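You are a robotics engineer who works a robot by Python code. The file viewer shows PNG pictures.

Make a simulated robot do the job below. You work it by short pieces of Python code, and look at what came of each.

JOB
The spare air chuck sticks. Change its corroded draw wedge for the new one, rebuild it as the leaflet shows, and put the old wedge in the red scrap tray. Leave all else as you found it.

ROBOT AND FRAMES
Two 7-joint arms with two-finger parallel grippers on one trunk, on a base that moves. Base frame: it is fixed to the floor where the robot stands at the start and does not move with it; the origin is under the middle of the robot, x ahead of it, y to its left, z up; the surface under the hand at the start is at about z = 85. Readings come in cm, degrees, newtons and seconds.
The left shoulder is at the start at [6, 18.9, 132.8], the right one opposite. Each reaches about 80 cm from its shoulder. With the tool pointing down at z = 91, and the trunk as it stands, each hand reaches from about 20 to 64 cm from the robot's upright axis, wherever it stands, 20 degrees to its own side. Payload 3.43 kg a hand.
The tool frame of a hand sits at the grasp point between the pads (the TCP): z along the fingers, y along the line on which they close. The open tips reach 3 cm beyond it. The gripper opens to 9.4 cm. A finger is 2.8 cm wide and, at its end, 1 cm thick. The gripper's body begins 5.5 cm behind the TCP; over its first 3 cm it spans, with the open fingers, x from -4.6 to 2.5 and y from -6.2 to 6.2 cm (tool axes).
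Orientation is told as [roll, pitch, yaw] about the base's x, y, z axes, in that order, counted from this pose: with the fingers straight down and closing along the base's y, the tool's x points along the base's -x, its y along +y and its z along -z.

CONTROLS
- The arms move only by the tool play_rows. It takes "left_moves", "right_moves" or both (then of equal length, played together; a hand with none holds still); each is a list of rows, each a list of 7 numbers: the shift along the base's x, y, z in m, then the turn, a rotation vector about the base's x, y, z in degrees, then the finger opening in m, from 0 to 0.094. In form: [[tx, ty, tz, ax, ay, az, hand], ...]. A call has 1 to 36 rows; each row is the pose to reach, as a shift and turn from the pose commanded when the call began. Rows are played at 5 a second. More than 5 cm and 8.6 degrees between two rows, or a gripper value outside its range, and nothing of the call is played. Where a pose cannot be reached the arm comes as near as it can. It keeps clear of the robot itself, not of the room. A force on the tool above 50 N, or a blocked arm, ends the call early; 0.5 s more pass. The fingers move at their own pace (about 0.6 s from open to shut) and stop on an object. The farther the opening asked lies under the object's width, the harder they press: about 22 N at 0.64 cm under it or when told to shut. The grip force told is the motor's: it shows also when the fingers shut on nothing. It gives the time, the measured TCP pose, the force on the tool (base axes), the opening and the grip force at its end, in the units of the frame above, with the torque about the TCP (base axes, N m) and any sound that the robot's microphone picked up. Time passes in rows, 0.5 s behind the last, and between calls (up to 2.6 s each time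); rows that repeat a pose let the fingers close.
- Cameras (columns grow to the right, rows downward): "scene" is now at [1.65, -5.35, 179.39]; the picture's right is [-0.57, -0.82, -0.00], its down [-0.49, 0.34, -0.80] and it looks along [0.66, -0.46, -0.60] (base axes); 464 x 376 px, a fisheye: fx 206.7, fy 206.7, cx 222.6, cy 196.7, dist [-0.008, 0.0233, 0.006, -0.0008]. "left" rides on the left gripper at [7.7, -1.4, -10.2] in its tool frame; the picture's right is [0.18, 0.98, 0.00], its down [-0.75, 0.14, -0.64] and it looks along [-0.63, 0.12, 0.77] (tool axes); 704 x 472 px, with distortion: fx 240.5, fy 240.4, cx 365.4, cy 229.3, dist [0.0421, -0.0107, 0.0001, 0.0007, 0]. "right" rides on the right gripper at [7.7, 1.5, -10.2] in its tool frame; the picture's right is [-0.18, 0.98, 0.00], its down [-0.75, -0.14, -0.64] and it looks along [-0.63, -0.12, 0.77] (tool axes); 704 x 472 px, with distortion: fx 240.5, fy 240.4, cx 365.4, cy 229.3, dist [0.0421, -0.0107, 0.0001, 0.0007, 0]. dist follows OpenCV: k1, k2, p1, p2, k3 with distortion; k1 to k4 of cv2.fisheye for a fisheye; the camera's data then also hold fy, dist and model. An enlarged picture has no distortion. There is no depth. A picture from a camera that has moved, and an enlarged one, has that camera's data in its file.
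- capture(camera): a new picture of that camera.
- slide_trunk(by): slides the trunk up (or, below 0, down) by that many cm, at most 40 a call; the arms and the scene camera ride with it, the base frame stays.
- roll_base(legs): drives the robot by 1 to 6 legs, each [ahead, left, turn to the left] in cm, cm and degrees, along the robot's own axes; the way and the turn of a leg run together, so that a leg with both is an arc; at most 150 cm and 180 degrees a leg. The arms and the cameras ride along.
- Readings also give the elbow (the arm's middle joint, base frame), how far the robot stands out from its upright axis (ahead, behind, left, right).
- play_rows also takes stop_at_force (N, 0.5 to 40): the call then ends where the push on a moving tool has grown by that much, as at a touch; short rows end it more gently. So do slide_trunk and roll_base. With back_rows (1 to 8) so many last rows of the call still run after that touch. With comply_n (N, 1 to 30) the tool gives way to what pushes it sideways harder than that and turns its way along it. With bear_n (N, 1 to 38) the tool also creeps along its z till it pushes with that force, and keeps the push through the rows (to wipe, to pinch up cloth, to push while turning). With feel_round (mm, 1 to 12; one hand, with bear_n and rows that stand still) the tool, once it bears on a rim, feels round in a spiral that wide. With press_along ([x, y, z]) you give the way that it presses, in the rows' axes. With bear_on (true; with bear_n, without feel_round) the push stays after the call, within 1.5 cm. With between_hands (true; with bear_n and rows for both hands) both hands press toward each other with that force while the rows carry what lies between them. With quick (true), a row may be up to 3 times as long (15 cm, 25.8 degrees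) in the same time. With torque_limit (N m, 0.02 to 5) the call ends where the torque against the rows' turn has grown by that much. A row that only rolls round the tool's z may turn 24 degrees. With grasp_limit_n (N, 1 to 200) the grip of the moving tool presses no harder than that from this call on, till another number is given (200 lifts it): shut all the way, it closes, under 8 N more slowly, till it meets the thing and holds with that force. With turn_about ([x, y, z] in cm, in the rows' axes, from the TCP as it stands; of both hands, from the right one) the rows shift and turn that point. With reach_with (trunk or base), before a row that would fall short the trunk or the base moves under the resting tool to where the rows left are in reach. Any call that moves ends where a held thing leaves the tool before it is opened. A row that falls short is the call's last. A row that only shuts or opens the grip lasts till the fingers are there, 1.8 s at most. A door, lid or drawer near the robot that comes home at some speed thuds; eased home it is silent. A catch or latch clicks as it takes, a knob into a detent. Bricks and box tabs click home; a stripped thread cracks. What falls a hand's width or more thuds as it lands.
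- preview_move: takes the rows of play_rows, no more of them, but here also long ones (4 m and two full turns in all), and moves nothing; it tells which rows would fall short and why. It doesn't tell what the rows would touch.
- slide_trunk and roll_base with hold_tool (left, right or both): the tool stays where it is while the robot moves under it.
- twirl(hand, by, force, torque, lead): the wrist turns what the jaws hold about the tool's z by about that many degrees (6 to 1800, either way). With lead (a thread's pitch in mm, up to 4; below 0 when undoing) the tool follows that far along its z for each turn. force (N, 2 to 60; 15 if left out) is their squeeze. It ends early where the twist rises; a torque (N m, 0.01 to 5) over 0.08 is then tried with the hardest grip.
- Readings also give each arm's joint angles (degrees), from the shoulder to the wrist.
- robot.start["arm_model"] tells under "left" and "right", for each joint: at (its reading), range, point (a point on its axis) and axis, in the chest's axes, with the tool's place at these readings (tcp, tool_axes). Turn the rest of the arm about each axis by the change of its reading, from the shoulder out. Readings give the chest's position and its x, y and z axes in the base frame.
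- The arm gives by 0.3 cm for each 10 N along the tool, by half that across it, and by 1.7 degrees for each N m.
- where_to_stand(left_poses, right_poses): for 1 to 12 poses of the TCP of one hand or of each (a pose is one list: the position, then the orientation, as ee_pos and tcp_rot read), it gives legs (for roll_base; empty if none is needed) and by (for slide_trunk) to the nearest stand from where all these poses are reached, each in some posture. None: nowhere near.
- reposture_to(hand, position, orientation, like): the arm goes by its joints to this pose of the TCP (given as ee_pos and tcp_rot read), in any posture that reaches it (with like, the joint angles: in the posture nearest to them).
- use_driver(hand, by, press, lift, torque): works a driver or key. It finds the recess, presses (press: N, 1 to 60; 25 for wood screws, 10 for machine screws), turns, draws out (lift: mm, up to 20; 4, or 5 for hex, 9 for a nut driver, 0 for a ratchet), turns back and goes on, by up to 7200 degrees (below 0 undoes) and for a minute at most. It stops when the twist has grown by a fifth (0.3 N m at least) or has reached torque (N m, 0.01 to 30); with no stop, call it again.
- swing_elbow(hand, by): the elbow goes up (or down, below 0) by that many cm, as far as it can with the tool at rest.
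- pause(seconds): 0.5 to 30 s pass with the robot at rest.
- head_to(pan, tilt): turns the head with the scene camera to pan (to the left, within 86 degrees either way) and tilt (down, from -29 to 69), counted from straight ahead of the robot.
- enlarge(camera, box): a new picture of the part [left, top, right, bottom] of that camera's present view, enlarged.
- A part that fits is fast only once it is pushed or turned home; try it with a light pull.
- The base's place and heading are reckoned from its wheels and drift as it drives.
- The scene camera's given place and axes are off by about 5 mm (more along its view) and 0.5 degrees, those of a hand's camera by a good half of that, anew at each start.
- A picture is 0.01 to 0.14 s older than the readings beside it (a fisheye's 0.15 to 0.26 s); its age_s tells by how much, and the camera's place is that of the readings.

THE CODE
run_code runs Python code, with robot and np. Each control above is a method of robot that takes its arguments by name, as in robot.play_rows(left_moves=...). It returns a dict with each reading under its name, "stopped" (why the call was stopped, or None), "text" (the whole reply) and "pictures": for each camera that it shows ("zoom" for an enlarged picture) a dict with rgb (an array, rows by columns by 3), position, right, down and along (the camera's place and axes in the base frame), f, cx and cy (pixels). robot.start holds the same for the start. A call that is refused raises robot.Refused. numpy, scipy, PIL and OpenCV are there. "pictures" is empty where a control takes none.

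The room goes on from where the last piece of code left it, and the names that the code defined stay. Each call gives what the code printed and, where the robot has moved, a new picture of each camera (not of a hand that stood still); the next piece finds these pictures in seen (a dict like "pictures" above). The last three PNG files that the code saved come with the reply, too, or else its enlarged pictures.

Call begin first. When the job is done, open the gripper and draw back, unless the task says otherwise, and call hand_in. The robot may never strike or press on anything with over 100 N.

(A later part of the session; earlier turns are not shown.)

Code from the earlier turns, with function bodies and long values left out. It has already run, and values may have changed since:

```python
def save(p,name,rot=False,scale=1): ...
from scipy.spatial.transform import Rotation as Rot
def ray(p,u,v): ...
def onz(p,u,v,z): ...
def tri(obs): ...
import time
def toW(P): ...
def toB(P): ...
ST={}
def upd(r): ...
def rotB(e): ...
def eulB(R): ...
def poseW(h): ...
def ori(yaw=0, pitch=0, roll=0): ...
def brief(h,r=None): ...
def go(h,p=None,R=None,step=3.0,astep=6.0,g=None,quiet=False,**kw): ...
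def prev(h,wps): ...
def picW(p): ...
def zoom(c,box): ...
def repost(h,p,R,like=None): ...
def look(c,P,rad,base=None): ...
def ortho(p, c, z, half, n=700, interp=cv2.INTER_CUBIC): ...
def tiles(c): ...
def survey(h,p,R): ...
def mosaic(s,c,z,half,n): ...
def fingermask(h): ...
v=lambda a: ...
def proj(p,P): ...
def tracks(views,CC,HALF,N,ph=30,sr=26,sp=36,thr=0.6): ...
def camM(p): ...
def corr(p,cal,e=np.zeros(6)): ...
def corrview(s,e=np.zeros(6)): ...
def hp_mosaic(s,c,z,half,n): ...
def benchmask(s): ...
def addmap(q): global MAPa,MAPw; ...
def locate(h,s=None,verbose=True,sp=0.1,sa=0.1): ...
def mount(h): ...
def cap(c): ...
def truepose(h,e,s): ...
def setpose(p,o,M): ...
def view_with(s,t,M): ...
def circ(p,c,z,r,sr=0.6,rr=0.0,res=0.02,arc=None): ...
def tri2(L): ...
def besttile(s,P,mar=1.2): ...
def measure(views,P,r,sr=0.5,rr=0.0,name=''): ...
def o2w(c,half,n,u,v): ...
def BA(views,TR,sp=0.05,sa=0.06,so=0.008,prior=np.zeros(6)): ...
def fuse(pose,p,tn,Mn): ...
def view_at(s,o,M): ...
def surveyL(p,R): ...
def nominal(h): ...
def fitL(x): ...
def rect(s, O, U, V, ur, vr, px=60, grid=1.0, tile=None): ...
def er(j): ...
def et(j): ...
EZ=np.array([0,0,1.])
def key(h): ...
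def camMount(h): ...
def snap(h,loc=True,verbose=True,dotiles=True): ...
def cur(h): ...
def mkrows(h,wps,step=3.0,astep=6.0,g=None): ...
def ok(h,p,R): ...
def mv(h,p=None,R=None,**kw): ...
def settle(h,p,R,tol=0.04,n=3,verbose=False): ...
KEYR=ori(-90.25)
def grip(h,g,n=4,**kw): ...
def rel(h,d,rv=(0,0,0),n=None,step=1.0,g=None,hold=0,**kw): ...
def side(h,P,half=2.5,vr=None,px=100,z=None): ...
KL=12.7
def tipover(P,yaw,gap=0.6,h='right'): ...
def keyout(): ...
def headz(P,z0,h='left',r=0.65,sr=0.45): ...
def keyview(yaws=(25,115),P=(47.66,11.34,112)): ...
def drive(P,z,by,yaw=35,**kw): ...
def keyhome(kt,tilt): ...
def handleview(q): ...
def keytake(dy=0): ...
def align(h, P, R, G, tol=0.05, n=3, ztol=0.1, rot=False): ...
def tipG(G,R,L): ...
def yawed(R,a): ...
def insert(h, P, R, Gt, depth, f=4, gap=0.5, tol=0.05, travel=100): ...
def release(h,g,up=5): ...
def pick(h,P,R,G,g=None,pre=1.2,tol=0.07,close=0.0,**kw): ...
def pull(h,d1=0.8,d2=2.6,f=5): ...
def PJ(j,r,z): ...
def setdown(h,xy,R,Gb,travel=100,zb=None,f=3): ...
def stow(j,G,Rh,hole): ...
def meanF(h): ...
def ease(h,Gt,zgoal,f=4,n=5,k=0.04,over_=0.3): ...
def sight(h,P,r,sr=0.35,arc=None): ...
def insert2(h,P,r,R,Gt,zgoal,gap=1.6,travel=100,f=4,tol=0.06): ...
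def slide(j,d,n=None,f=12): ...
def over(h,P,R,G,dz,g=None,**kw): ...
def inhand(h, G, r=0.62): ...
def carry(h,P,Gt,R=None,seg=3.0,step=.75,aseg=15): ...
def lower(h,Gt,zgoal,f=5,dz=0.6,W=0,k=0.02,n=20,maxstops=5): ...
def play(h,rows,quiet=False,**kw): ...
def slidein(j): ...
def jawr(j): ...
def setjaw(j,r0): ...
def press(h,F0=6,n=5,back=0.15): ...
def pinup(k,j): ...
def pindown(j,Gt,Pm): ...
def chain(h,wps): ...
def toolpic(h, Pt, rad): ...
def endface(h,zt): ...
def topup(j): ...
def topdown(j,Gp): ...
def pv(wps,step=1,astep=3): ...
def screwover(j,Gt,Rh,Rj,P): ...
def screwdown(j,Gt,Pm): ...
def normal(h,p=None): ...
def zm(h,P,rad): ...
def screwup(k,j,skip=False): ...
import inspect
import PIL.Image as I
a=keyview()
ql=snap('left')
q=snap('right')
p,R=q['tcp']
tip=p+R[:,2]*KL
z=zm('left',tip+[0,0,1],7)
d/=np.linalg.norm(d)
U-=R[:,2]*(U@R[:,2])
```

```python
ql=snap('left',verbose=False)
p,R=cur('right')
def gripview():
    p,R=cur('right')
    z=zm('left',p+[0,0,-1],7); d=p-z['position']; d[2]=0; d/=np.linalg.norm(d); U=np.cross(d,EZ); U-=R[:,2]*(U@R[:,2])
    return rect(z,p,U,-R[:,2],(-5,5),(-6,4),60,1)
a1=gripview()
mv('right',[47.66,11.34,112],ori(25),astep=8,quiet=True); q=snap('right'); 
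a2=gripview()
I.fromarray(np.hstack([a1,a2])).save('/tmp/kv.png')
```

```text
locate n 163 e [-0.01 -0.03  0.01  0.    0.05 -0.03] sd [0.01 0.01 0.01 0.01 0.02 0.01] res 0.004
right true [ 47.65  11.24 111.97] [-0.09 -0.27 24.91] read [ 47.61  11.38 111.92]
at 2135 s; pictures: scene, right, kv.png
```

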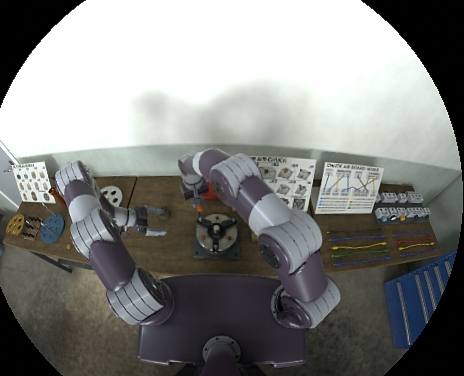

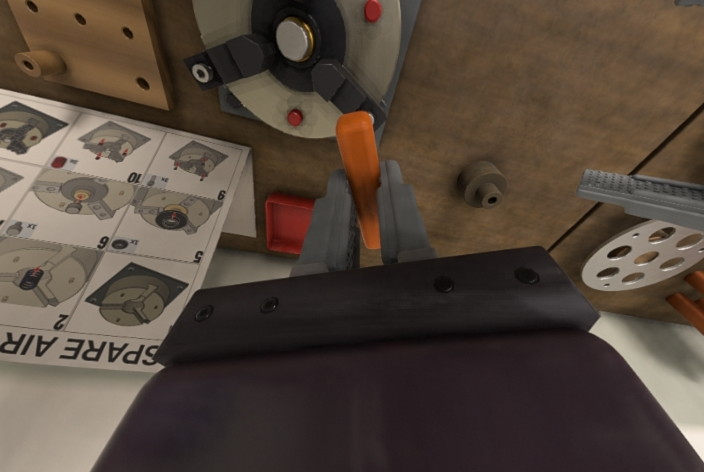

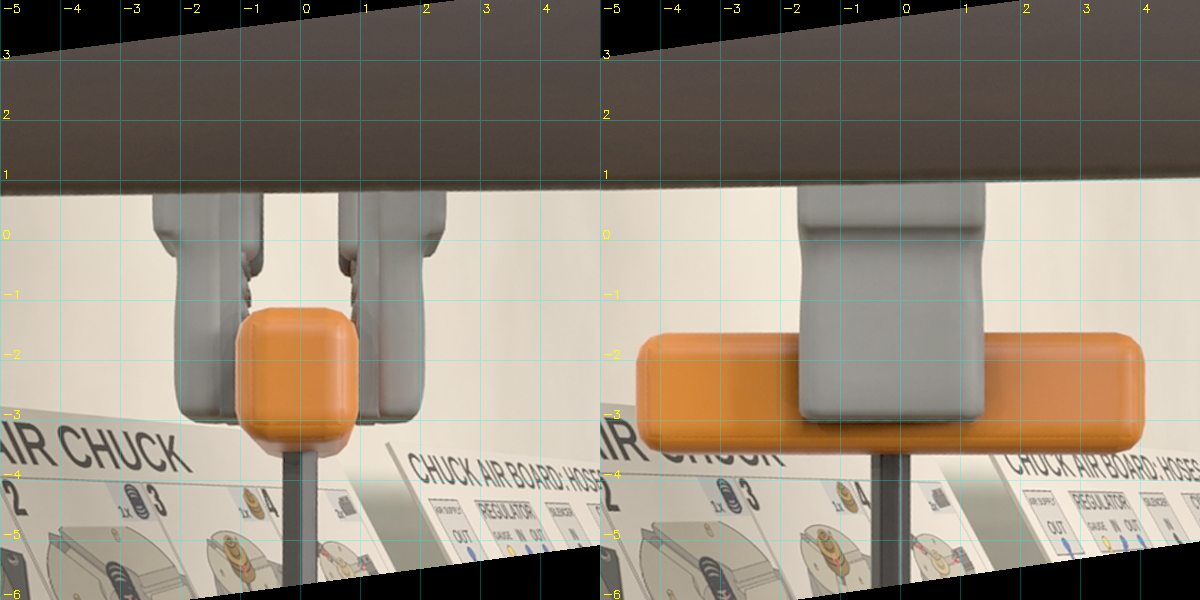

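```python
mv('right',[49,-5,115],ori(0),astep=8,quiet=True)
okk=keyhome([-0.12,-0.04,13.55],0); print(okk)
p,R=cur('right'); print(p, ST['right_force'])
q=snap('right'); I.fromarray(handleview(q)).save('/tmp/h.png')
```

```text
tip off [-0.18  0.04 -0.07]
tip off [-0.03 -0.04 -0.  ]
right p=[ 53.06 -24.68 101.85] e=[ -0.2  -0.2 -90.1] F=[-0.31 -1.21 -0.7 ] M=[-0.14  0.04  0.03] w=1.7 gf=21.9 | right joints allow a turn about the tool's z of: [80.0, -250.0]
right p=[ 53.08 -24.62  99.9 ] e=[ -0.2  -0.1 -90.1] F=[-0.14 -0.66 -0.1 ] M=[-0.07  0.02 -0.01] w=1.7 gf=21.7 STOP=stopped in row 7 (right hand): the force on the tool changed by as much as was asked; the commanded pose now lies on the row's line, as far along as the tool got | right joints allow a turn about the tool's z of: [90.0, -250.0] | stopped in row 7 (right hand): the force on the tool changed by as much as was asked; the commanded pose now lies on the row's line, as far along as the tool got
tip [ 52.99 -24.76  86.35]
True
[ 53.08 -24.62  99.9 ] [-0.3, -0.6, -0.1]
locate n 58 e [ 0.02  0.03  0.09 -0.05 -0.09  0.01] sd [0.02 0.02 0.02 0.03 0.04 0.02] res 0.007
right true [ 53.17 -24.63  99.87] [ -0.14  -0.12 -90.06] read [ 53.08 -24.62  99.9 ]
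at 2145 s; pictures: scene, right, h.png
```

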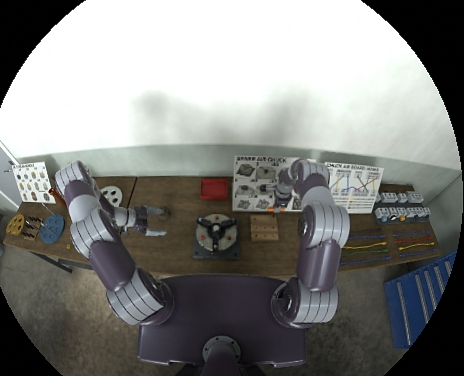

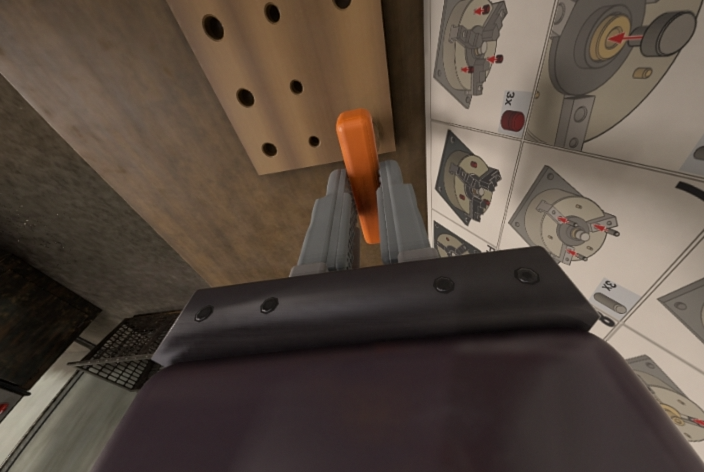

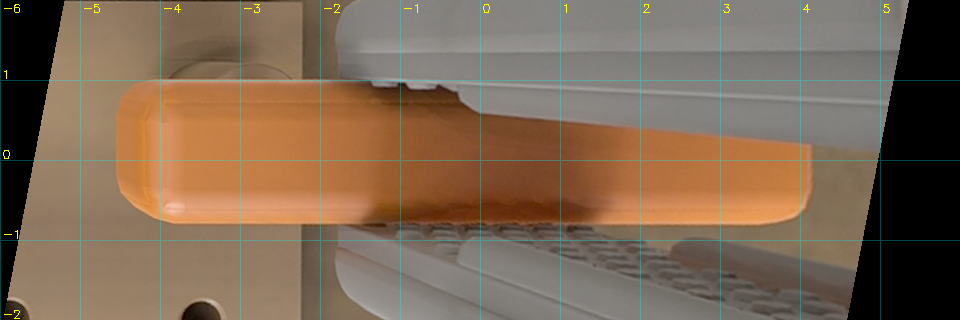

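```python
grip('right',0.04,4)
mv('right',[53.1,-24.8,97.3],KEYR,step=1,stop_at_force=5)
q=snap('right'); I.fromarray(handleview(q)).save('/tmp/h.png')
p,R=cur('right'); d=np.array([53.1,-24.8,97.3])-p
print(d)
if np.abs(d).max()>0.1: rel('right',d); snap('right')
grip('right',0.0,5)
print(robot.play_rows.__doc__)
```

```text
right p=[ 53.07 -24.6   99.92] e=[  0.3  -0.2 -90.1] F=[0.02 0.32 0.1 ] M=[-0.01 -0.   -0.03] w=4.04 gf=0.0 | left_mean force: [-0.16, 0.0, -0.01] | right_mean force: [-0.06, -0.21, -0.25] | right joints allow a turn about the tool's z of: [90.0, -250.0]
right p=[ 53.1  -24.78  97.24] e=[  0.1  -0.1 -90.6] F=[1.26 0.32 0.8 ] M=[-0.01 -0.03 -0.03] w=4.04 gf=0.0 | right joints allow a turn about the tool's z of: [90.0, -250.0]
locate n 49 e [ 0.01  0.   -0.03 -0.13 -0.01  0.03] sd [0.02 0.02 0.02 0.04 0.03 0.03] res 0.008
right true [ 53.19 -24.81  97.22] [  0.12  -0.23 -90.56] read [ 53.1  -24.78  97.24]
[-0.09  0.01  0.08]
right p=[ 53.09 -24.75  97.26] e=[ -0.2   0.3 -90.6] F=[-1.02 -0.05  0.2 ] M=[-0.01  0.08  0.  ] w=2.15 gf=22.4 | left_mean force: [0.21, -0.06, -0.08] | right_mean force: [-0.52, 0.38, 0.15] | right joints allow a turn about the tool's z of: [90.0, -250.0]
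None
at 2149 s; pictures: scene, right, h.png
```

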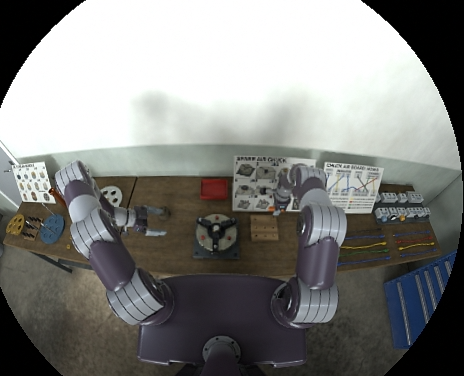

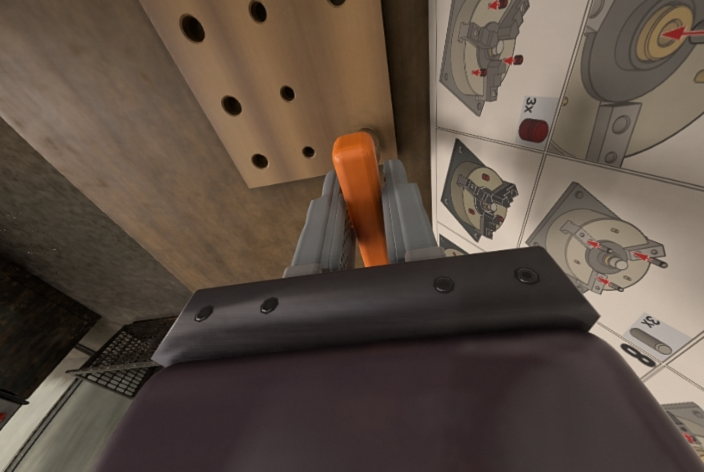

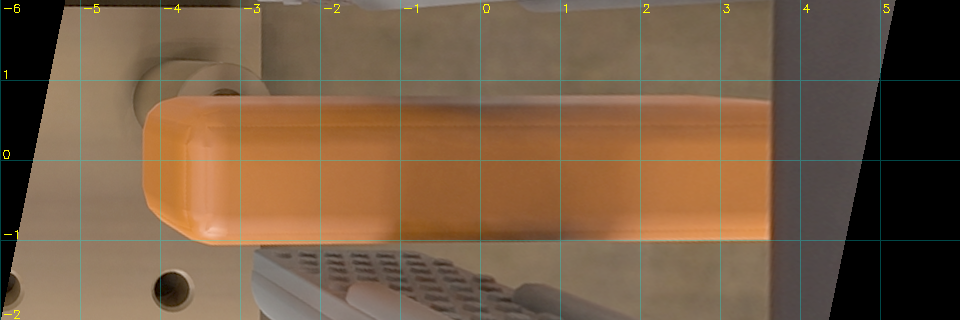

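```python
grip('right',0.04,4)
rel('right',[0,0,4],quiet=True)
q=snap('right'); snap('left',verbose=False)
a=side('left',np.array([53.1,-24.8,97]),5,(88,103),55)
I.fromarray(a).save('/tmp/kv.png')
I.fromarray(handleview(q)).save('/tmp/h.png')
```

```text
right p=[ 53.1  -24.8   97.27] e=[ -0.2   0.3 -90.6] F=[-0.1  -0.02 -0.9 ] M=[0.   0.   0.01] w=3.99 gf=0.1 | left_mean force: [-0.06, -0.08, 0.25] | right_mean force: [-0.35, -0.01, -0.25] | right joints allow a turn about the tool's z of: [90.0, -250.0]
locate n 78 e [-0.01  0.08  0.02 -0.05 -0.06  0.02] sd [0.01 0.02 0.01 0.03 0.02 0.02] res 0.010
right true [ 53.05 -24.7  101.31] [ -0.11   0.22 -90.55] read [ 53.03 -24.76 101.24]
side U [-0.96 -0.28  0.  ]
at 2152 s; pictures: scene, right, kv.png, h.png
```

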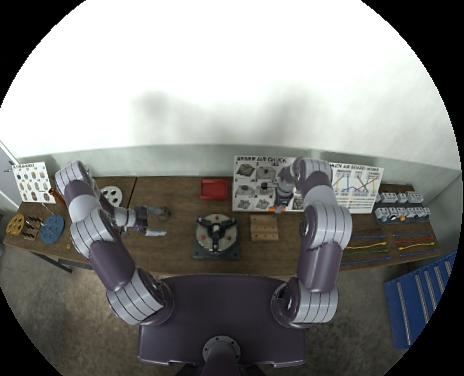

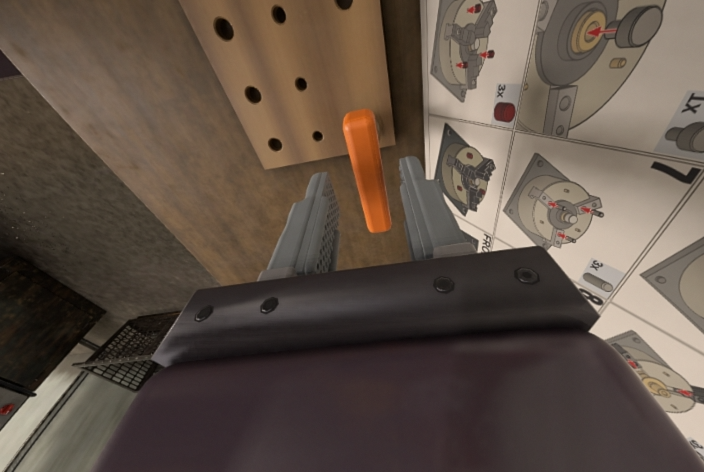

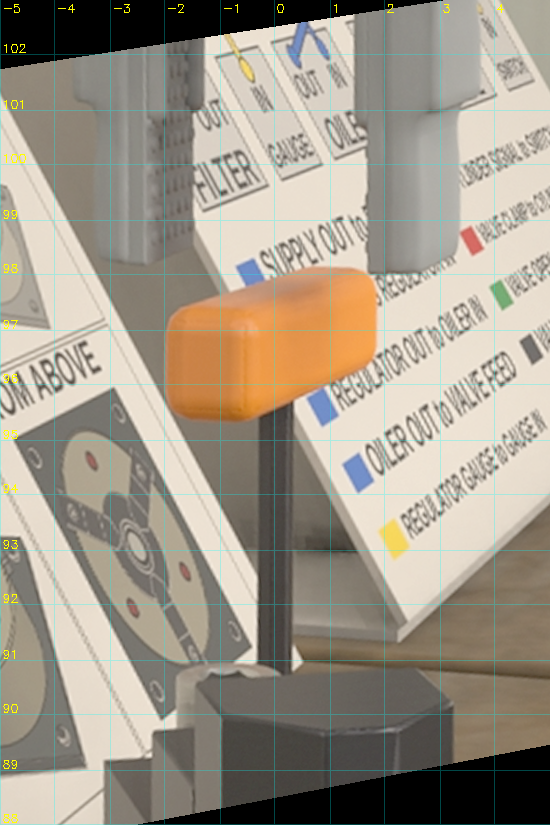

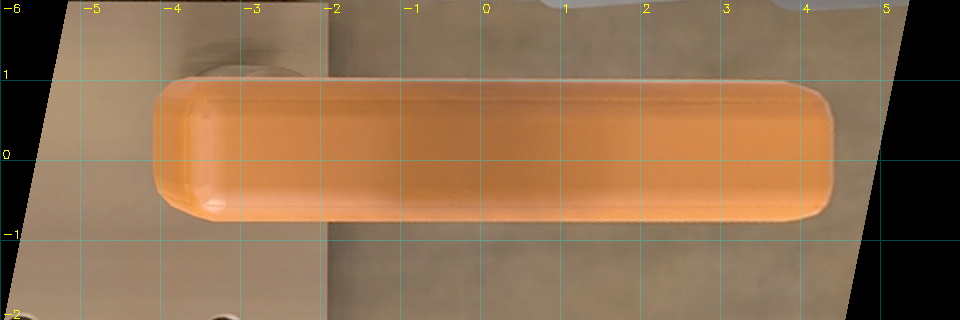

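```python
def hv2():
    # handle as seen from the right camera, in the tool frame (plane z_tool=0.8)
    z=zoom('right',[300,90,430,270]); return z
tgt=np.array([53.1,-24.85,98.5])
mv('right',tgt,KEYR,step=1,quiet=True)
for i in range(3):
    q=snap('right'); d=tgt-q['tcp'][0]
    if np.abs(d).max()<0.08: break
    rel('right',d,quiet=True)
grip('right',0.0,5)
ims=[]
def hv():
    z=zoom('right',[300,90,430,270]); im=z['rgb'] if isinstance(z,dict) else z
    return np.array(I.fromarray(im).resize((300,int(300*im.shape[0]/im.shape[1]))))
ims.append(hv())
rel('right',[0,0,1.5],step=.5,stop_at_force=10); ims.append(hv())
for i in range(2):
    upd(robot.pause(seconds=8)); ims.append(hv())
I.fromarray(np.hstack(ims)).save('/tmp/kv.png')
```

```text
locate n 53 e [-0.02  0.07  0.06 -0.07 -0.08  0.03] sd [0.02 0.02 0.02 0.04 0.04 0.03] res 0.007
right true [ 53.24 -24.9   98.5 ] [ -0.21  -0.3  -90.09] read [ 53.09 -24.92  98.41]
locate n 54 e [-0.01  0.08  0.08 -0.09 -0.05  0.01] sd [0.02 0.02 0.02 0.04 0.04 0.03] res 0.007
right true [ 53.13 -24.9   98.43] [ -0.16  -0.33 -90.05] read [ 53.04 -25.01  98.33]
right p=[ 53.05 -24.97  98.35] e=[ -0.3  -0.3 -90.1] F=[-0.51 -0.02  0.1 ] M=[-0.04  0.02 -0.01] w=1.7 gf=22.1 | left_mean force: [0.02, -0.2, -0.11] | right_mean force: [-0.12, -0.16, 0.18] | right joints allow a turn about the tool's z of: [90.0, -250.0]
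right p=[ 53.1  -25.05 100.01] e=[ -0.3  -0.3 -90.1] F=[ 0.46 -0.19 -0.5 ] M=[-0.01 -0.01 -0.04] w=1.7 gf=22.2 | right joints allow a turn about the tool's z of: [90.0, -250.0]
at 2172 s; pictures: scene, right, kv.png
```

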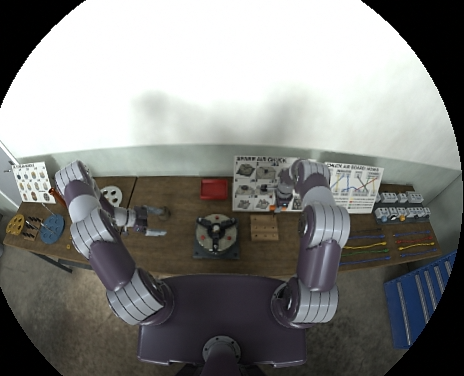

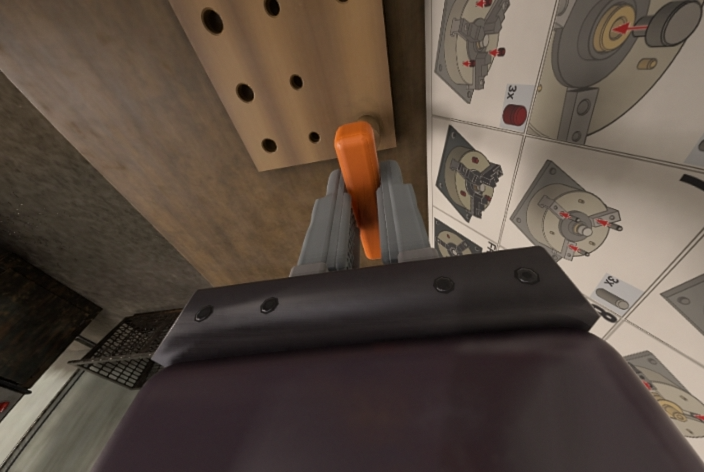

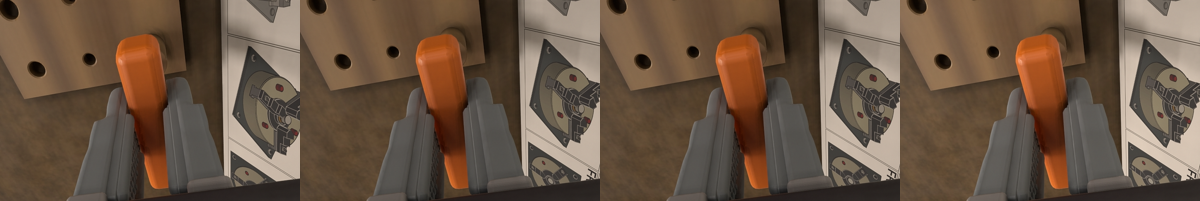

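```python
ims=[hv()]
rel('right',[0,0,5],step=1,stop_at_force=10); ims.append(hv())
mv('right',[52,-23,114],KEYR,quiet=True,step=2); ims.append(hv())
mv('right',[49,-5,114],ori(0),astep=5,step=2,quiet=True); ims.append(hv())
mv('right',[47.66,11.34,114],ori(25),quiet=True,astep=5,step=2); ims.append(hv())
I.fromarray(np.hstack(ims)).save('/tmp/hv.png')
def keyview(yaws=(25,115),P=(47.66,11.34,112)):
    a=[]
    for y in yaws:
        mv('right',P,ori(y),astep=6,quiet=True); q=snap('right',verbose=False); p,R=q['tcp']; tip=p+R[:,2]*KL
        z=zm('left',tip+[0,0,2],5); d=tip-z['position']; d[2]=0; d/=np.linalg.norm(d); U=np.cross(d,EZ); U-=R[:,2]*(U@R[:,2])
        print('U in tool',U@R); a.append(rect(z,p,U,-R[:,2],(-1.5,1.5),(-14.5,-8),110,0.5))
    return np.hstack(a)
snap('left',verbose=False)
I.fromarray(keyview()).save('/tmp/kv.png')
```

```text
right p=[ 53.15 -25.07 104.91] e=[ -0.3  -0.3 -90.1] F=[ 0.66 -0.14 -0.9 ] M=[-0.06  0.02 -0.01] w=1.7 gf=22.0 | right joints allow a turn about the tool's z of: [90.0, -250.0]
U in tool [ 1.   -0.01  0.  ]
U in tool [0.02 1.   0.  ]
at 2186 s; pictures: scene, right, hv.png, kv.png
```

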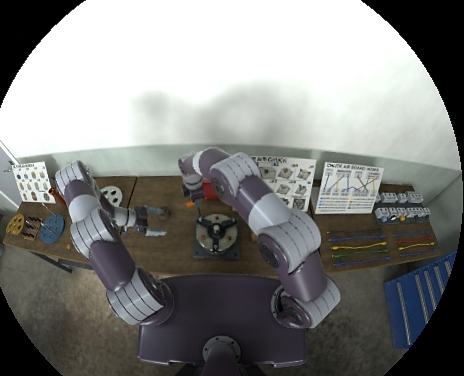

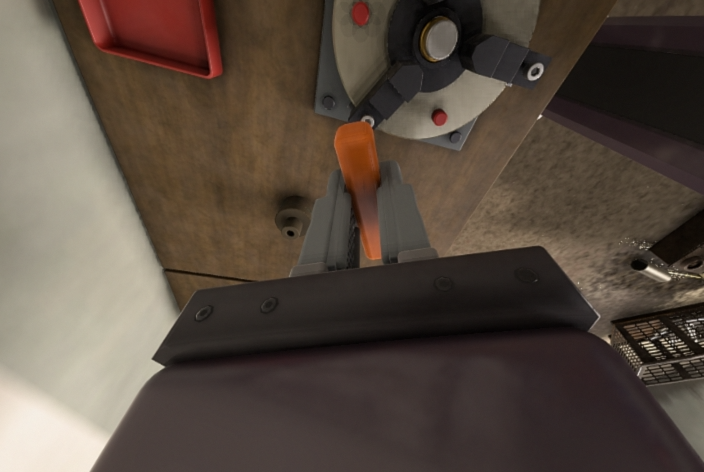

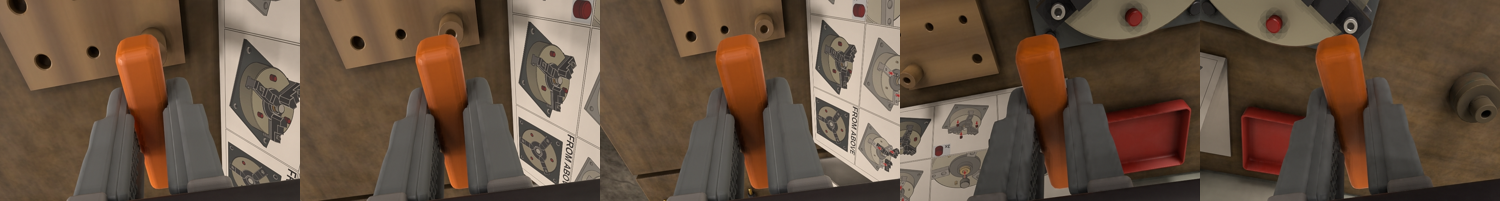

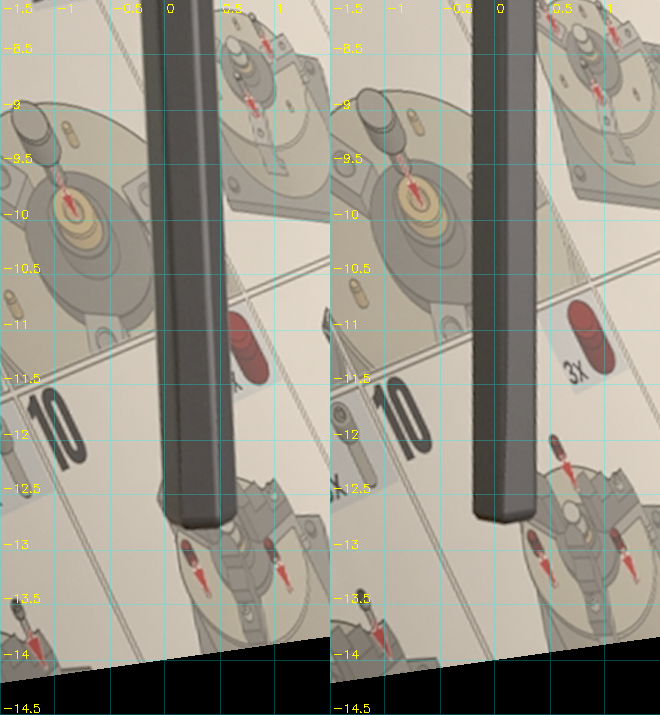

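```python
mv('right',[49,-5,114],ori(0),astep=6,quiet=True)
okk=keyhome([0.33,0.09,12.7],2.4); print(okk)
grip('right',0.032,4)
q=snap('right'); a1=handleview(q)
rel('right',[0,0,3],quiet=True); q=snap('right')
I.fromarray(np.vstack([a1,handleview(q)])).save('/tmp/h.png')
```

```text
tip off [ 0.05 -0.22  0.18]
tip off [ 0.06  0.01 -0.1 ]
tip off [-0.09  0.08 -0.  ]
right p=[ 52.9  -24.48 101.26] e=[  0.2  -2.5 -90.3] F=[ 1.65  0.   -2.1 ] M=[ 0.05 -0.18  0.03] w=1.7 gf=21.6 | right joints allow a turn about the tool's z of: [80.0, -260.0]
right p=[ 53.06 -24.69  98.37] e=[ -0.1  -2.5 -90.3] F=[ 0.29  0.9  -1.2 ] M=[0.04 0.02 0.  ] w=1.7 gf=22.1 STOP=stopped in row 8 (right hand): the force on the tool changed by as much as was asked; the commanded pose now lies on the row's line, as far along as the tool got | right joints allow a turn about the tool's z of: [80.0, -260.0] | stopped in row 8 (right hand): the force on the tool changed by as much as was asked; the commanded pose now lies on the row's line, as far along as the tool got
tip [ 53.13 -24.91  85.67]
True
right p=[ 52.87 -24.64  98.43] e=[ -0.2  -2.7 -90.3] F=[0.05 0.22 0.1 ] M=[ 0.01  0.04 -0.01] w=3.19 gf=0.1 | left_mean force: [0.16, 0.01, 0.05] | right_mean force: [-0.03, 0.06, 0.0] | right joints allow a turn about the tool's z of: [80.0, -260.0]
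locate n 58 e [ 0.01  0.04 -0.   -0.04 -0.03  0.05] sd [0.01 0.02 0.02 0.03 0.03 0.02] res 0.008
right true [ 53.   -24.57  98.42] [ -0.13  -2.69 -90.23] read [ 52.87 -24.64  98.43]
locate n 77 e [-0.04  0.09 -0.01  0.   -0.07  0.02] sd [0.01 0.02 0.02 0.03 0.03 0.02] res 0.008
right true [ 53.   -24.5  101.51] [ -0.02  -2.67 -90.24] read [ 52.96 -24.64 101.53]
at 2203 s; pictures: scene, right, h.png
```

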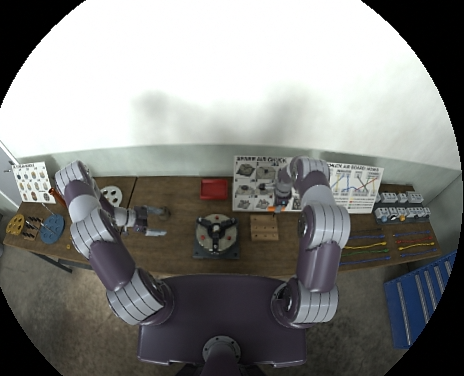

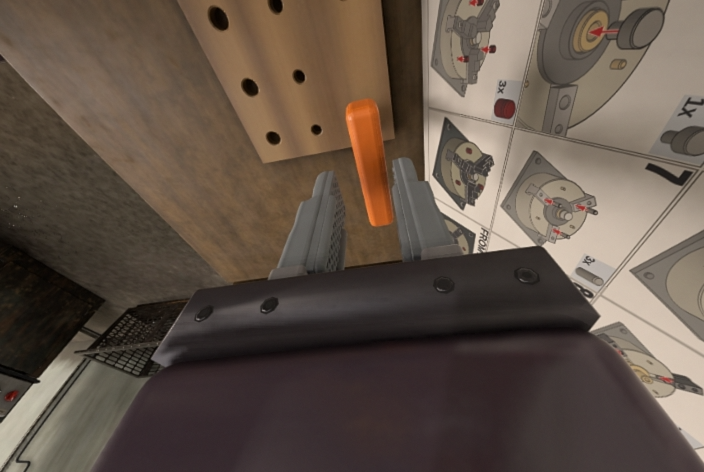

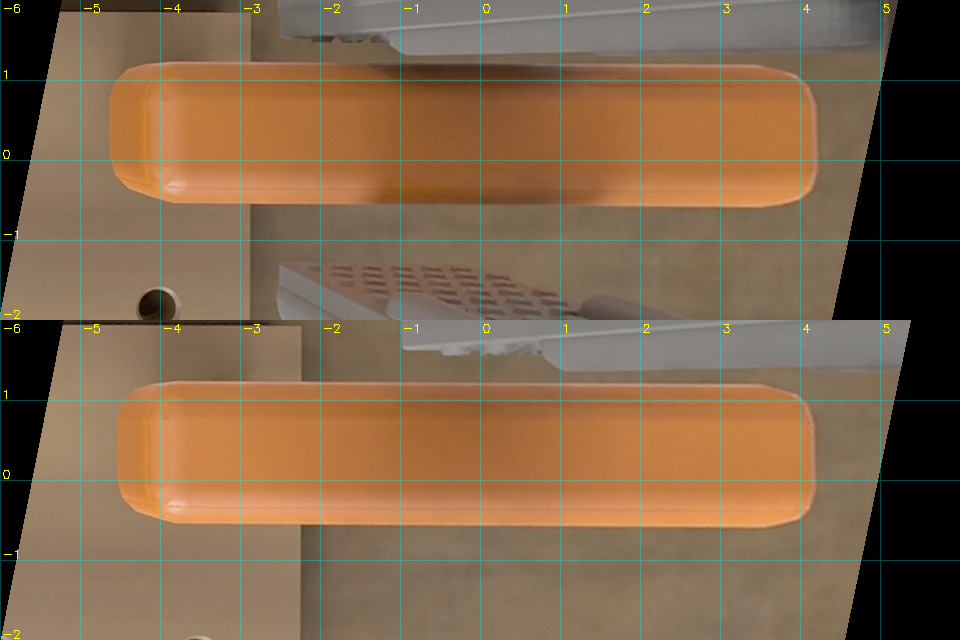

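```python
def keytake2(dy=0,tilt=0):
    tgt=np.array([53.1,-24.8+dy,98.45]); R=KEYR@Rot.from_euler('y',-tilt,degrees=True).as_matrix()
    mv('right',tgt,R,step=1,quiet=True,g=0.036)
    for i in range(4):
        q=snap('right',verbose=False); d=tgt-q['tcp'][0]; print(d,eulB(q['tcp'][1]))
        if np.abs(d).max()<0.08: break
        rel('right',d,quiet=True)
    grip('right',0.0,5)
    rel('right',[0,0,1.5],step=.5,stop_at_force=10,quiet=True); rel('right',[0,0,5],step=1,stop_at_force=10,quiet=True)
    mv('right',[52,-23,114],KEYR,quiet=True,step=2)
    mv('right',[49,-5,114],ori(0),astep=5,step=2,quiet=True)
    mv('right',[47.66,11.34,114],ori(25),quiet=True,astep=5,step=2)
keytake2(0)
I.fromarray(keyview((115,25))).save('/tmp/kv.png')
```

```text
[-0.07  0.05  0.  ] [ -0.37   0.11 -90.26]
right p=[ 53.07 -24.94  98.45] e=[ -0.6   0.  -90.3] F=[-0.22 -0.36  2.9 ] M=[-0.11  0.01  0.01] w=1.71 gf=21.7 | left_mean force: [0.01, 0.16, -0.03] | right_mean force: [-0.46, -0.26, 1.53] | right joints allow a turn about the tool's z of: [90.0, -250.0]
U in tool [0.02 1.   0.  ]
U in tool [ 1. -0.  0.]
at 2224 s; pictures: scene, right, kv.png
```

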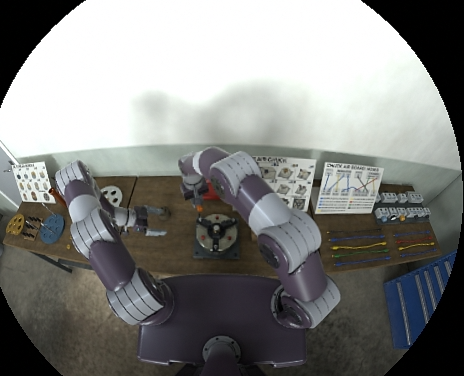

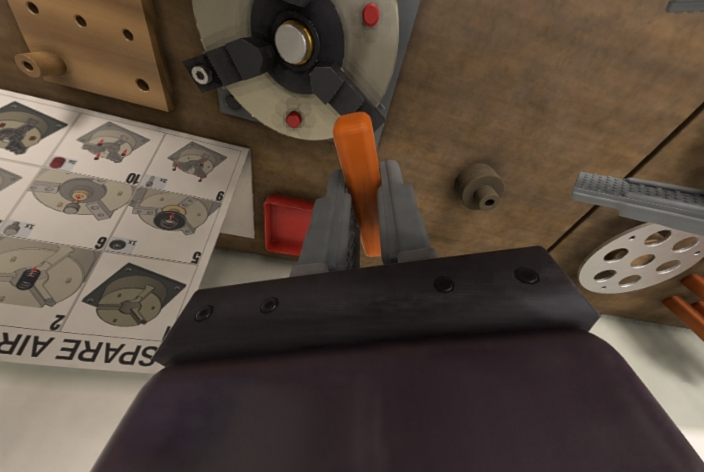

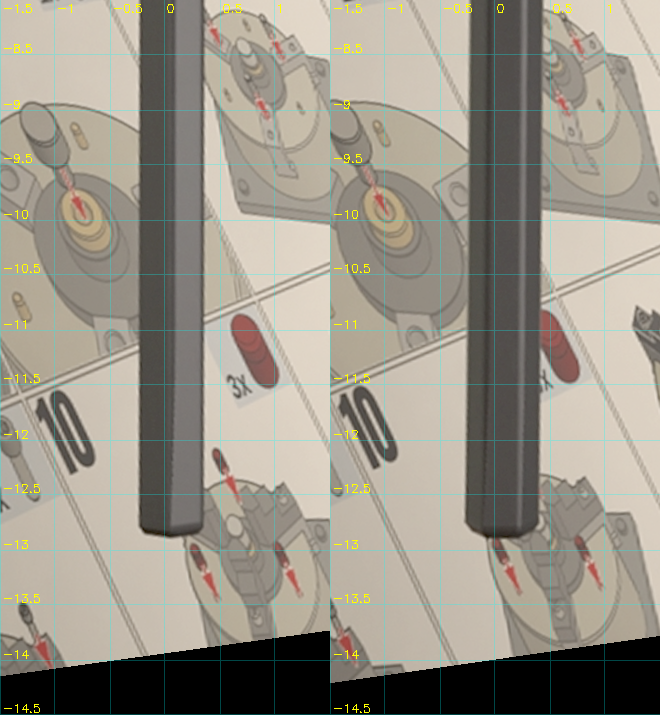

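```python
KT=np.array([0.06,0.06,12.83])
PL=np.array([47.69,11.37,96.13])
print(headz(PL,96.13))
r=drive(PL,96.13,1000,yaw=35)
print(r['text'][-700:])
snap('left',verbose=False)
I.fromarray(side('left',PL,2,(93.5,98.5),110)).save('/tmp/sd.png')
```

```text
head [47.63 11.34 96.01] lat off 0.07
96.01255399840025
right p=[ 47.43  11.24 109.07] e=[  0.4  -0.5 -97.4] F=[ 0.07 -0.29  0.  ] M=[0.01 0.   0.03] w=1.71 gf=21.9 | turned: 566.0
wall 45 79 sim 57
: 9.4
left_grip_force: 0.1
left_joint angles: [39.5, 62.1, 4.3, 106.2, 64.9, 52.7, -171.4]
left_elbow: [45.13, -9.17, 146.7]
right_ee_pos: [56.54, -39.9, 109.07]
right_tcp_rot: [0.4, -0.5, -111.5]
right_force: [0.0, -0.3, 0.0]
right_moment: [0.01, 0.0, 0.03]
right_grip_width: 1.71
right_grip_force: 21.9
right_joint angles: [-36.1, 53.9, 22.0, 58.2, -0.9, 45.8, 134.2]
right_elbow: [35.91, -47.98, 145.86]
trunk travel left (down, up): [-93.4, 5.6]
robot x, y, heading: [7.78, -39.24, -14.1]
stands out: [52.8, 25.9, 48.3, 27.8]
chest position: [8.01, -39.0, 136.08]
chest axes: [[0.9705, -0.2411, -0.0019], [0.2411, 0.9705, -0.0017], [0.0022, 0.0012, 1.0]]
head pan, tilt: [0.9, 54.9]
turned: 566.0
side U [-0.9  -0.43  0.  ]
at 2283 s; pictures: scene, right, sd.png
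```

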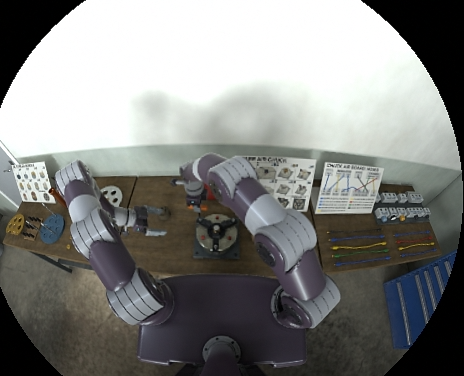

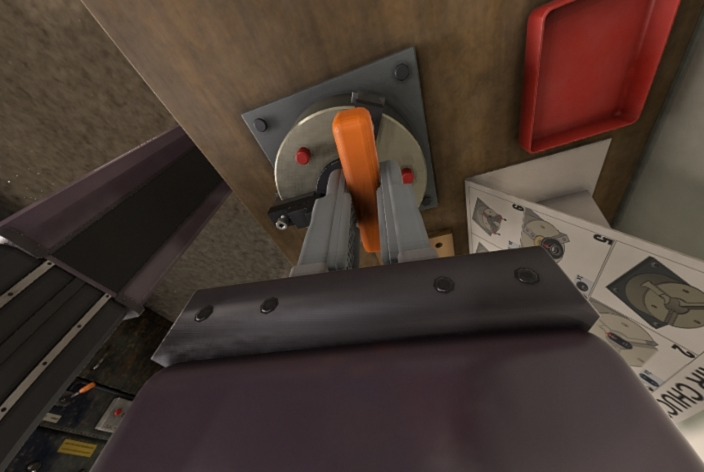

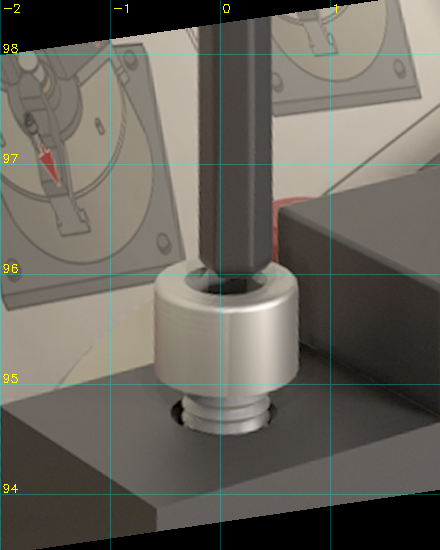

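```python
keyout()
mv('right',[47.66,11.34,112],ori(-20),astep=8,quiet=True)
a=keyview((25,115)); print(headz(PL,95.9))
I.fromarray(a).save('/tmp/kv.png')
```

```text
U in tool [ 1. -0.  0.]
U in tool [0.02 1.   0.  ]
head [47.58 11.32 95.79] lat off 0.12
95.78778248710242
at 2292 s; pictures: scene, right, kv.png
```

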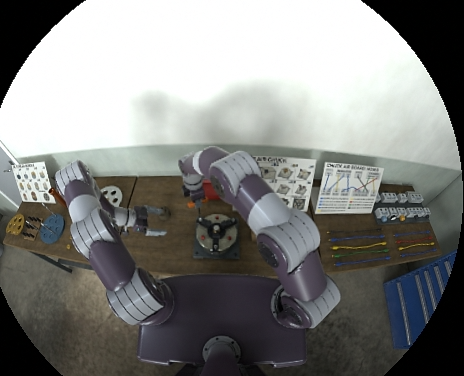

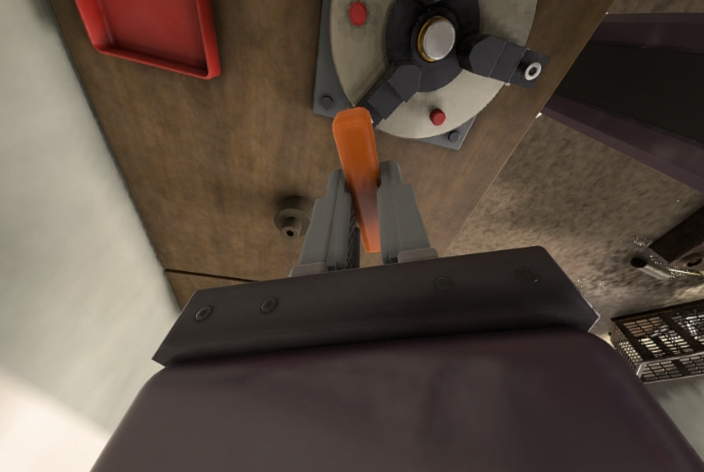

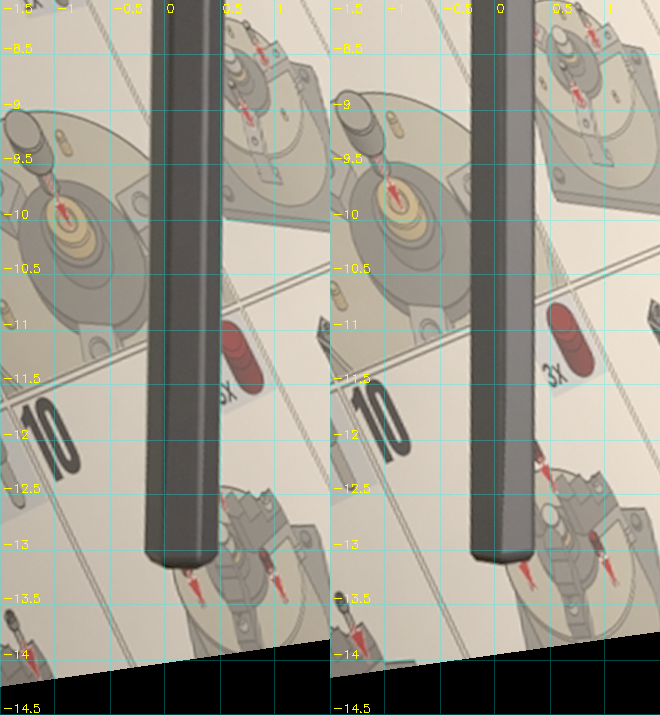

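```python
KT=np.array([0.15,0.07,13.1])
PL=np.array([47.64,11.34,95.92])
r=drive(PL,95.92,1400,yaw=35)
print(r['text'][:300])
snap('left',verbose=False)
a0=side('left',PL,2,(93.5,98.5),143)
keyout()
mv('right',[47.66,11.34,112],ori(-20),astep=8,quiet=True)
a=keyview((25,115)); print(headz(PL,95.7))
I.fromarray(np.hstack([a0[:a.shape[0]],a[:a0.shape[0]]])).save('/tmp/kv.png')
```

```text
right p=[ 47.76  11.25 109.43] e=[  0.1  -0.4 -95.9] F=[ 0.78  0.61 -0.5 ] M=[ 0.01 -0.03 -0.02] w=1.71 gf=21.9 | turned: 21.0
wall 41 81 sim 72
clock: 2367.4
left_ee_pos: [53.23, -21.88, 106.95]
left_tcp_rot: [0.0, -49.7, -84.2]
left_force: [0.0, 0.1, 0.6]
left_moment: [0.01, 0.02, 0.02]
left_grip_width: 9.4
left_grip_force: 0.0
left_joint angles: [39.5, 62.2, 4.3, 106.1, 64.9, 52.7, -171.4]
left_elbow: [45.13, -9.17, 146.7]
right_ee_pos: [
side U [-0.9  -0.43  0.  ]
U in tool [ 1.   -0.02 -0.  ]
U in tool [ 0.01  1.   -0.  ]
head [47.58 11.31 95.73] lat off 0.06
95.73169124879658
at 2377 s; pictures: scene, kv.png
```

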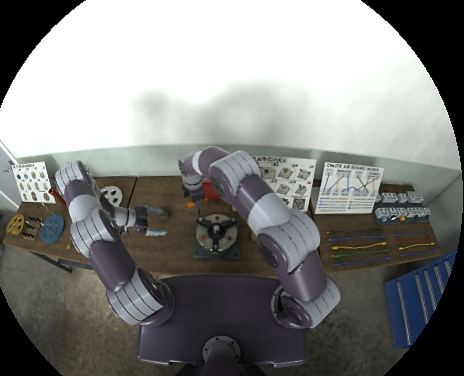

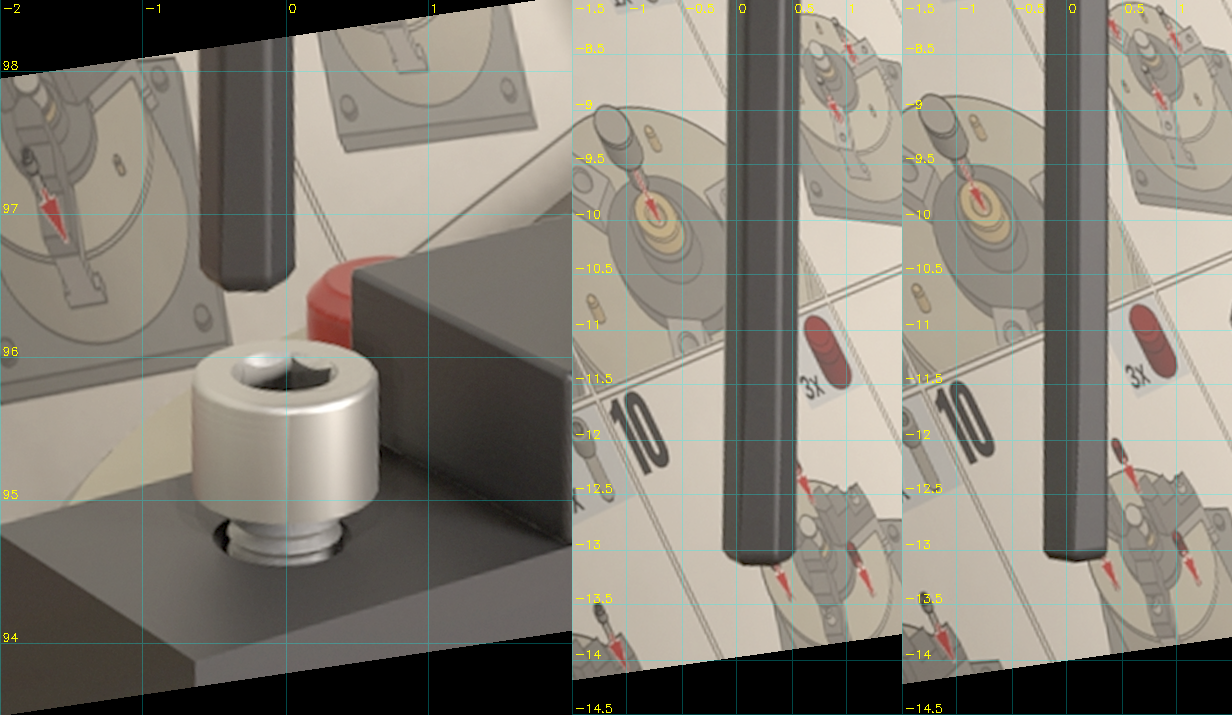

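```python
print(r['stopped']); print(r['text'][-300:]); print([k for k in r.keys()])
mv('right',[47.66,15,112],ori(115),quiet=True); q=snap('right'); 
c=circ(zm('right',np.r_[PL[:2],95.87],1.5),PL,95.87,.65,.35); print('head seen',c[0])
I.fromarray(rect(zm('right',np.r_[PL[:2],95.87],2.2),np.r_[PL[:2],95.87],[0,-1,0],[1,0,0],(-1.5,1.5),(-1.5,1.5),200,0.5)).save('/tmp/h.png')
```

```text
None
 146.04]
trunk travel left (down, up): [-93.4, 5.6]
robot x, y, heading: [7.78, -39.24, -14.1]
stands out: [53.3, 25.9, 48.3, 27.8]
chest position: [8.04, -38.99, 136.08]
chest axes: [[0.9705, -0.241, -0.0021], [0.241, 0.9705, -0.0017], [0.0024, 0.0012, 1.0]]
head pan, tilt: [0.9, 54.9]
turned: 21.0
['stopped', 'text', 'clock', 'left_ee_pos', 'left_tcp_rot', 'left_force', 'left_moment', 'left_grip_width', 'left_grip_force', 'left_joint angles', 'left_elbow', 'right_ee_pos', 'right_tcp_rot', 'right_force', 'right_moment', 'right_grip_width', 'right_grip_force', 'right_joint angles', 'right_elbow', 'trunk travel left (down, up)', 'robot x, y, heading', 'stands out', 'chest position', 'chest axes', 'head pan, tilt', 'turned', 'pictures']
locate n 306 e [ 0.12  0.02 -0.02  0.04  0.13 -0.01] sd [0.01 0.01 0.   0.01 0.01 0.  ] res 0.003
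right true [ 47.59  14.87 111.98] [  0.09  -0.23 114.88] read [ 47.37  14.83 112.01]
head seen [47.62 11.35 95.87]
at 2378 s; pictures: scene, right, h.png
```

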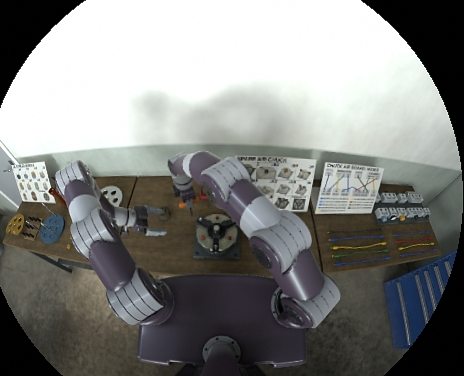

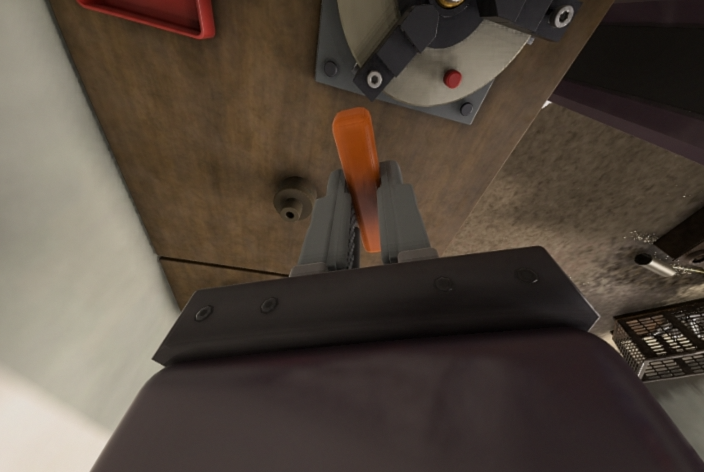

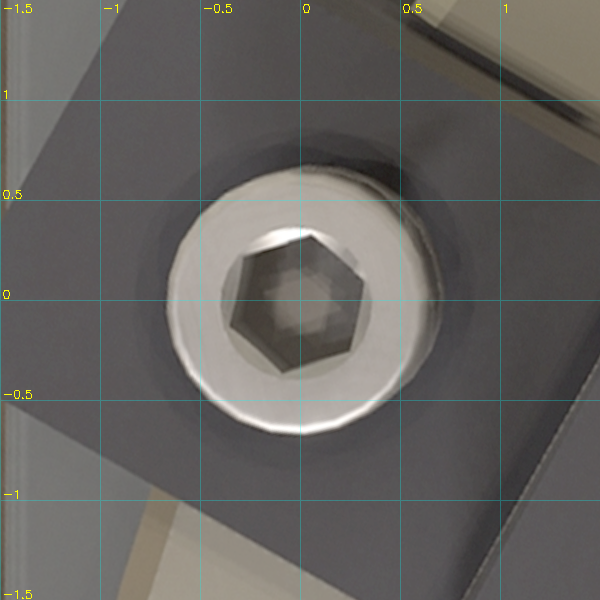

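```python
KT=np.array([0.19,0.08,13.07])
PL=np.array([47.62,11.35,95.87])
def drive2(P,z,by,yaw=35,**kw):
    t0=time.time(); R=ori(yaw); tipT=np.array([P[0],P[1],z+0.45]); T=tipT-R@KT
    mv('right',T+[0,0,1.0],R,quiet=True,astep=8); mv('right',T,R,step=1,stop_at_force=6,quiet=True)
    for i in range(3):
        q=snap('right',verbose=False); p,Rr=q['tcp']; d=tipT-(p+Rr@KT); print('tip off',d)
        if np.abs(d[:2]).max()<0.06: break
        rel('right',d,quiet=True)
    t1=time.time(); c0=ST['clock']
    r=upd(robot.use_driver(hand='right',by=by,press=kw.pop('press',10),lift=5,**kw)); brief('right',r); print('stopped:',r['stopped'],'wall',round(t1-t0),round(time.time()-t1),'sim',round(ST['clock']-c0))
    return r
def after(P,z,kv=True):
    snap('left',verbose=False)
    a0=side('left',P,2,(93.5,98.5),143)
    keyout()
    mv('right',[47.66,11.34,112],ori(-20),astep=8,quiet=True)
    a=keyview((25,115)); 
    I.fromarray(np.hstack([a0[:a.shape[0]],a[:a0.shape[0]]])).save('/tmp/kv.png')
def topview(P,z,pose=([47.66,15,112],115)):
    mv('right',pose[0],ori(pose[1]),quiet=True,astep=8); q=snap('right',verbose=False)
    c=circ(zm('right',np.r_[P[:2],z],1.5),P,z,.65,.35); print('head seen',c[0])
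    I.fromarray(rect(zm('right',np.r_[P[:2],z],2.2),np.r_[P[:2],z],[1,0,0],[0,1,0],(-1.2,1.2),(-1.2,1.2),200,0.5)).save('/tmp/h.png')
r=drive2(PL,95.87,1400,yaw=51)
after(PL,95.7); topview(PL,95.65)
```

```text
tip off [-0.03 -0.03 -0.02]
right p=[ 47.43  11.18 108.6 ] e=[   0.    -1.2 -100.3] F=[-0.29  1.16 -0.5 ] M=[0.01 0.01 0.01] w=1.71 gf=22.1 | turned: 584.0
stopped: None wall 28 76 sim 57
side U [-0.9  -0.43  0.  ]
U in tool [ 1.   -0.02 -0.  ]
U in tool [ 0.01  1.   -0.  ]
head seen [47.63 11.35 95.65]
at 2449 s; pictures: scene, kv.png, h.png
```

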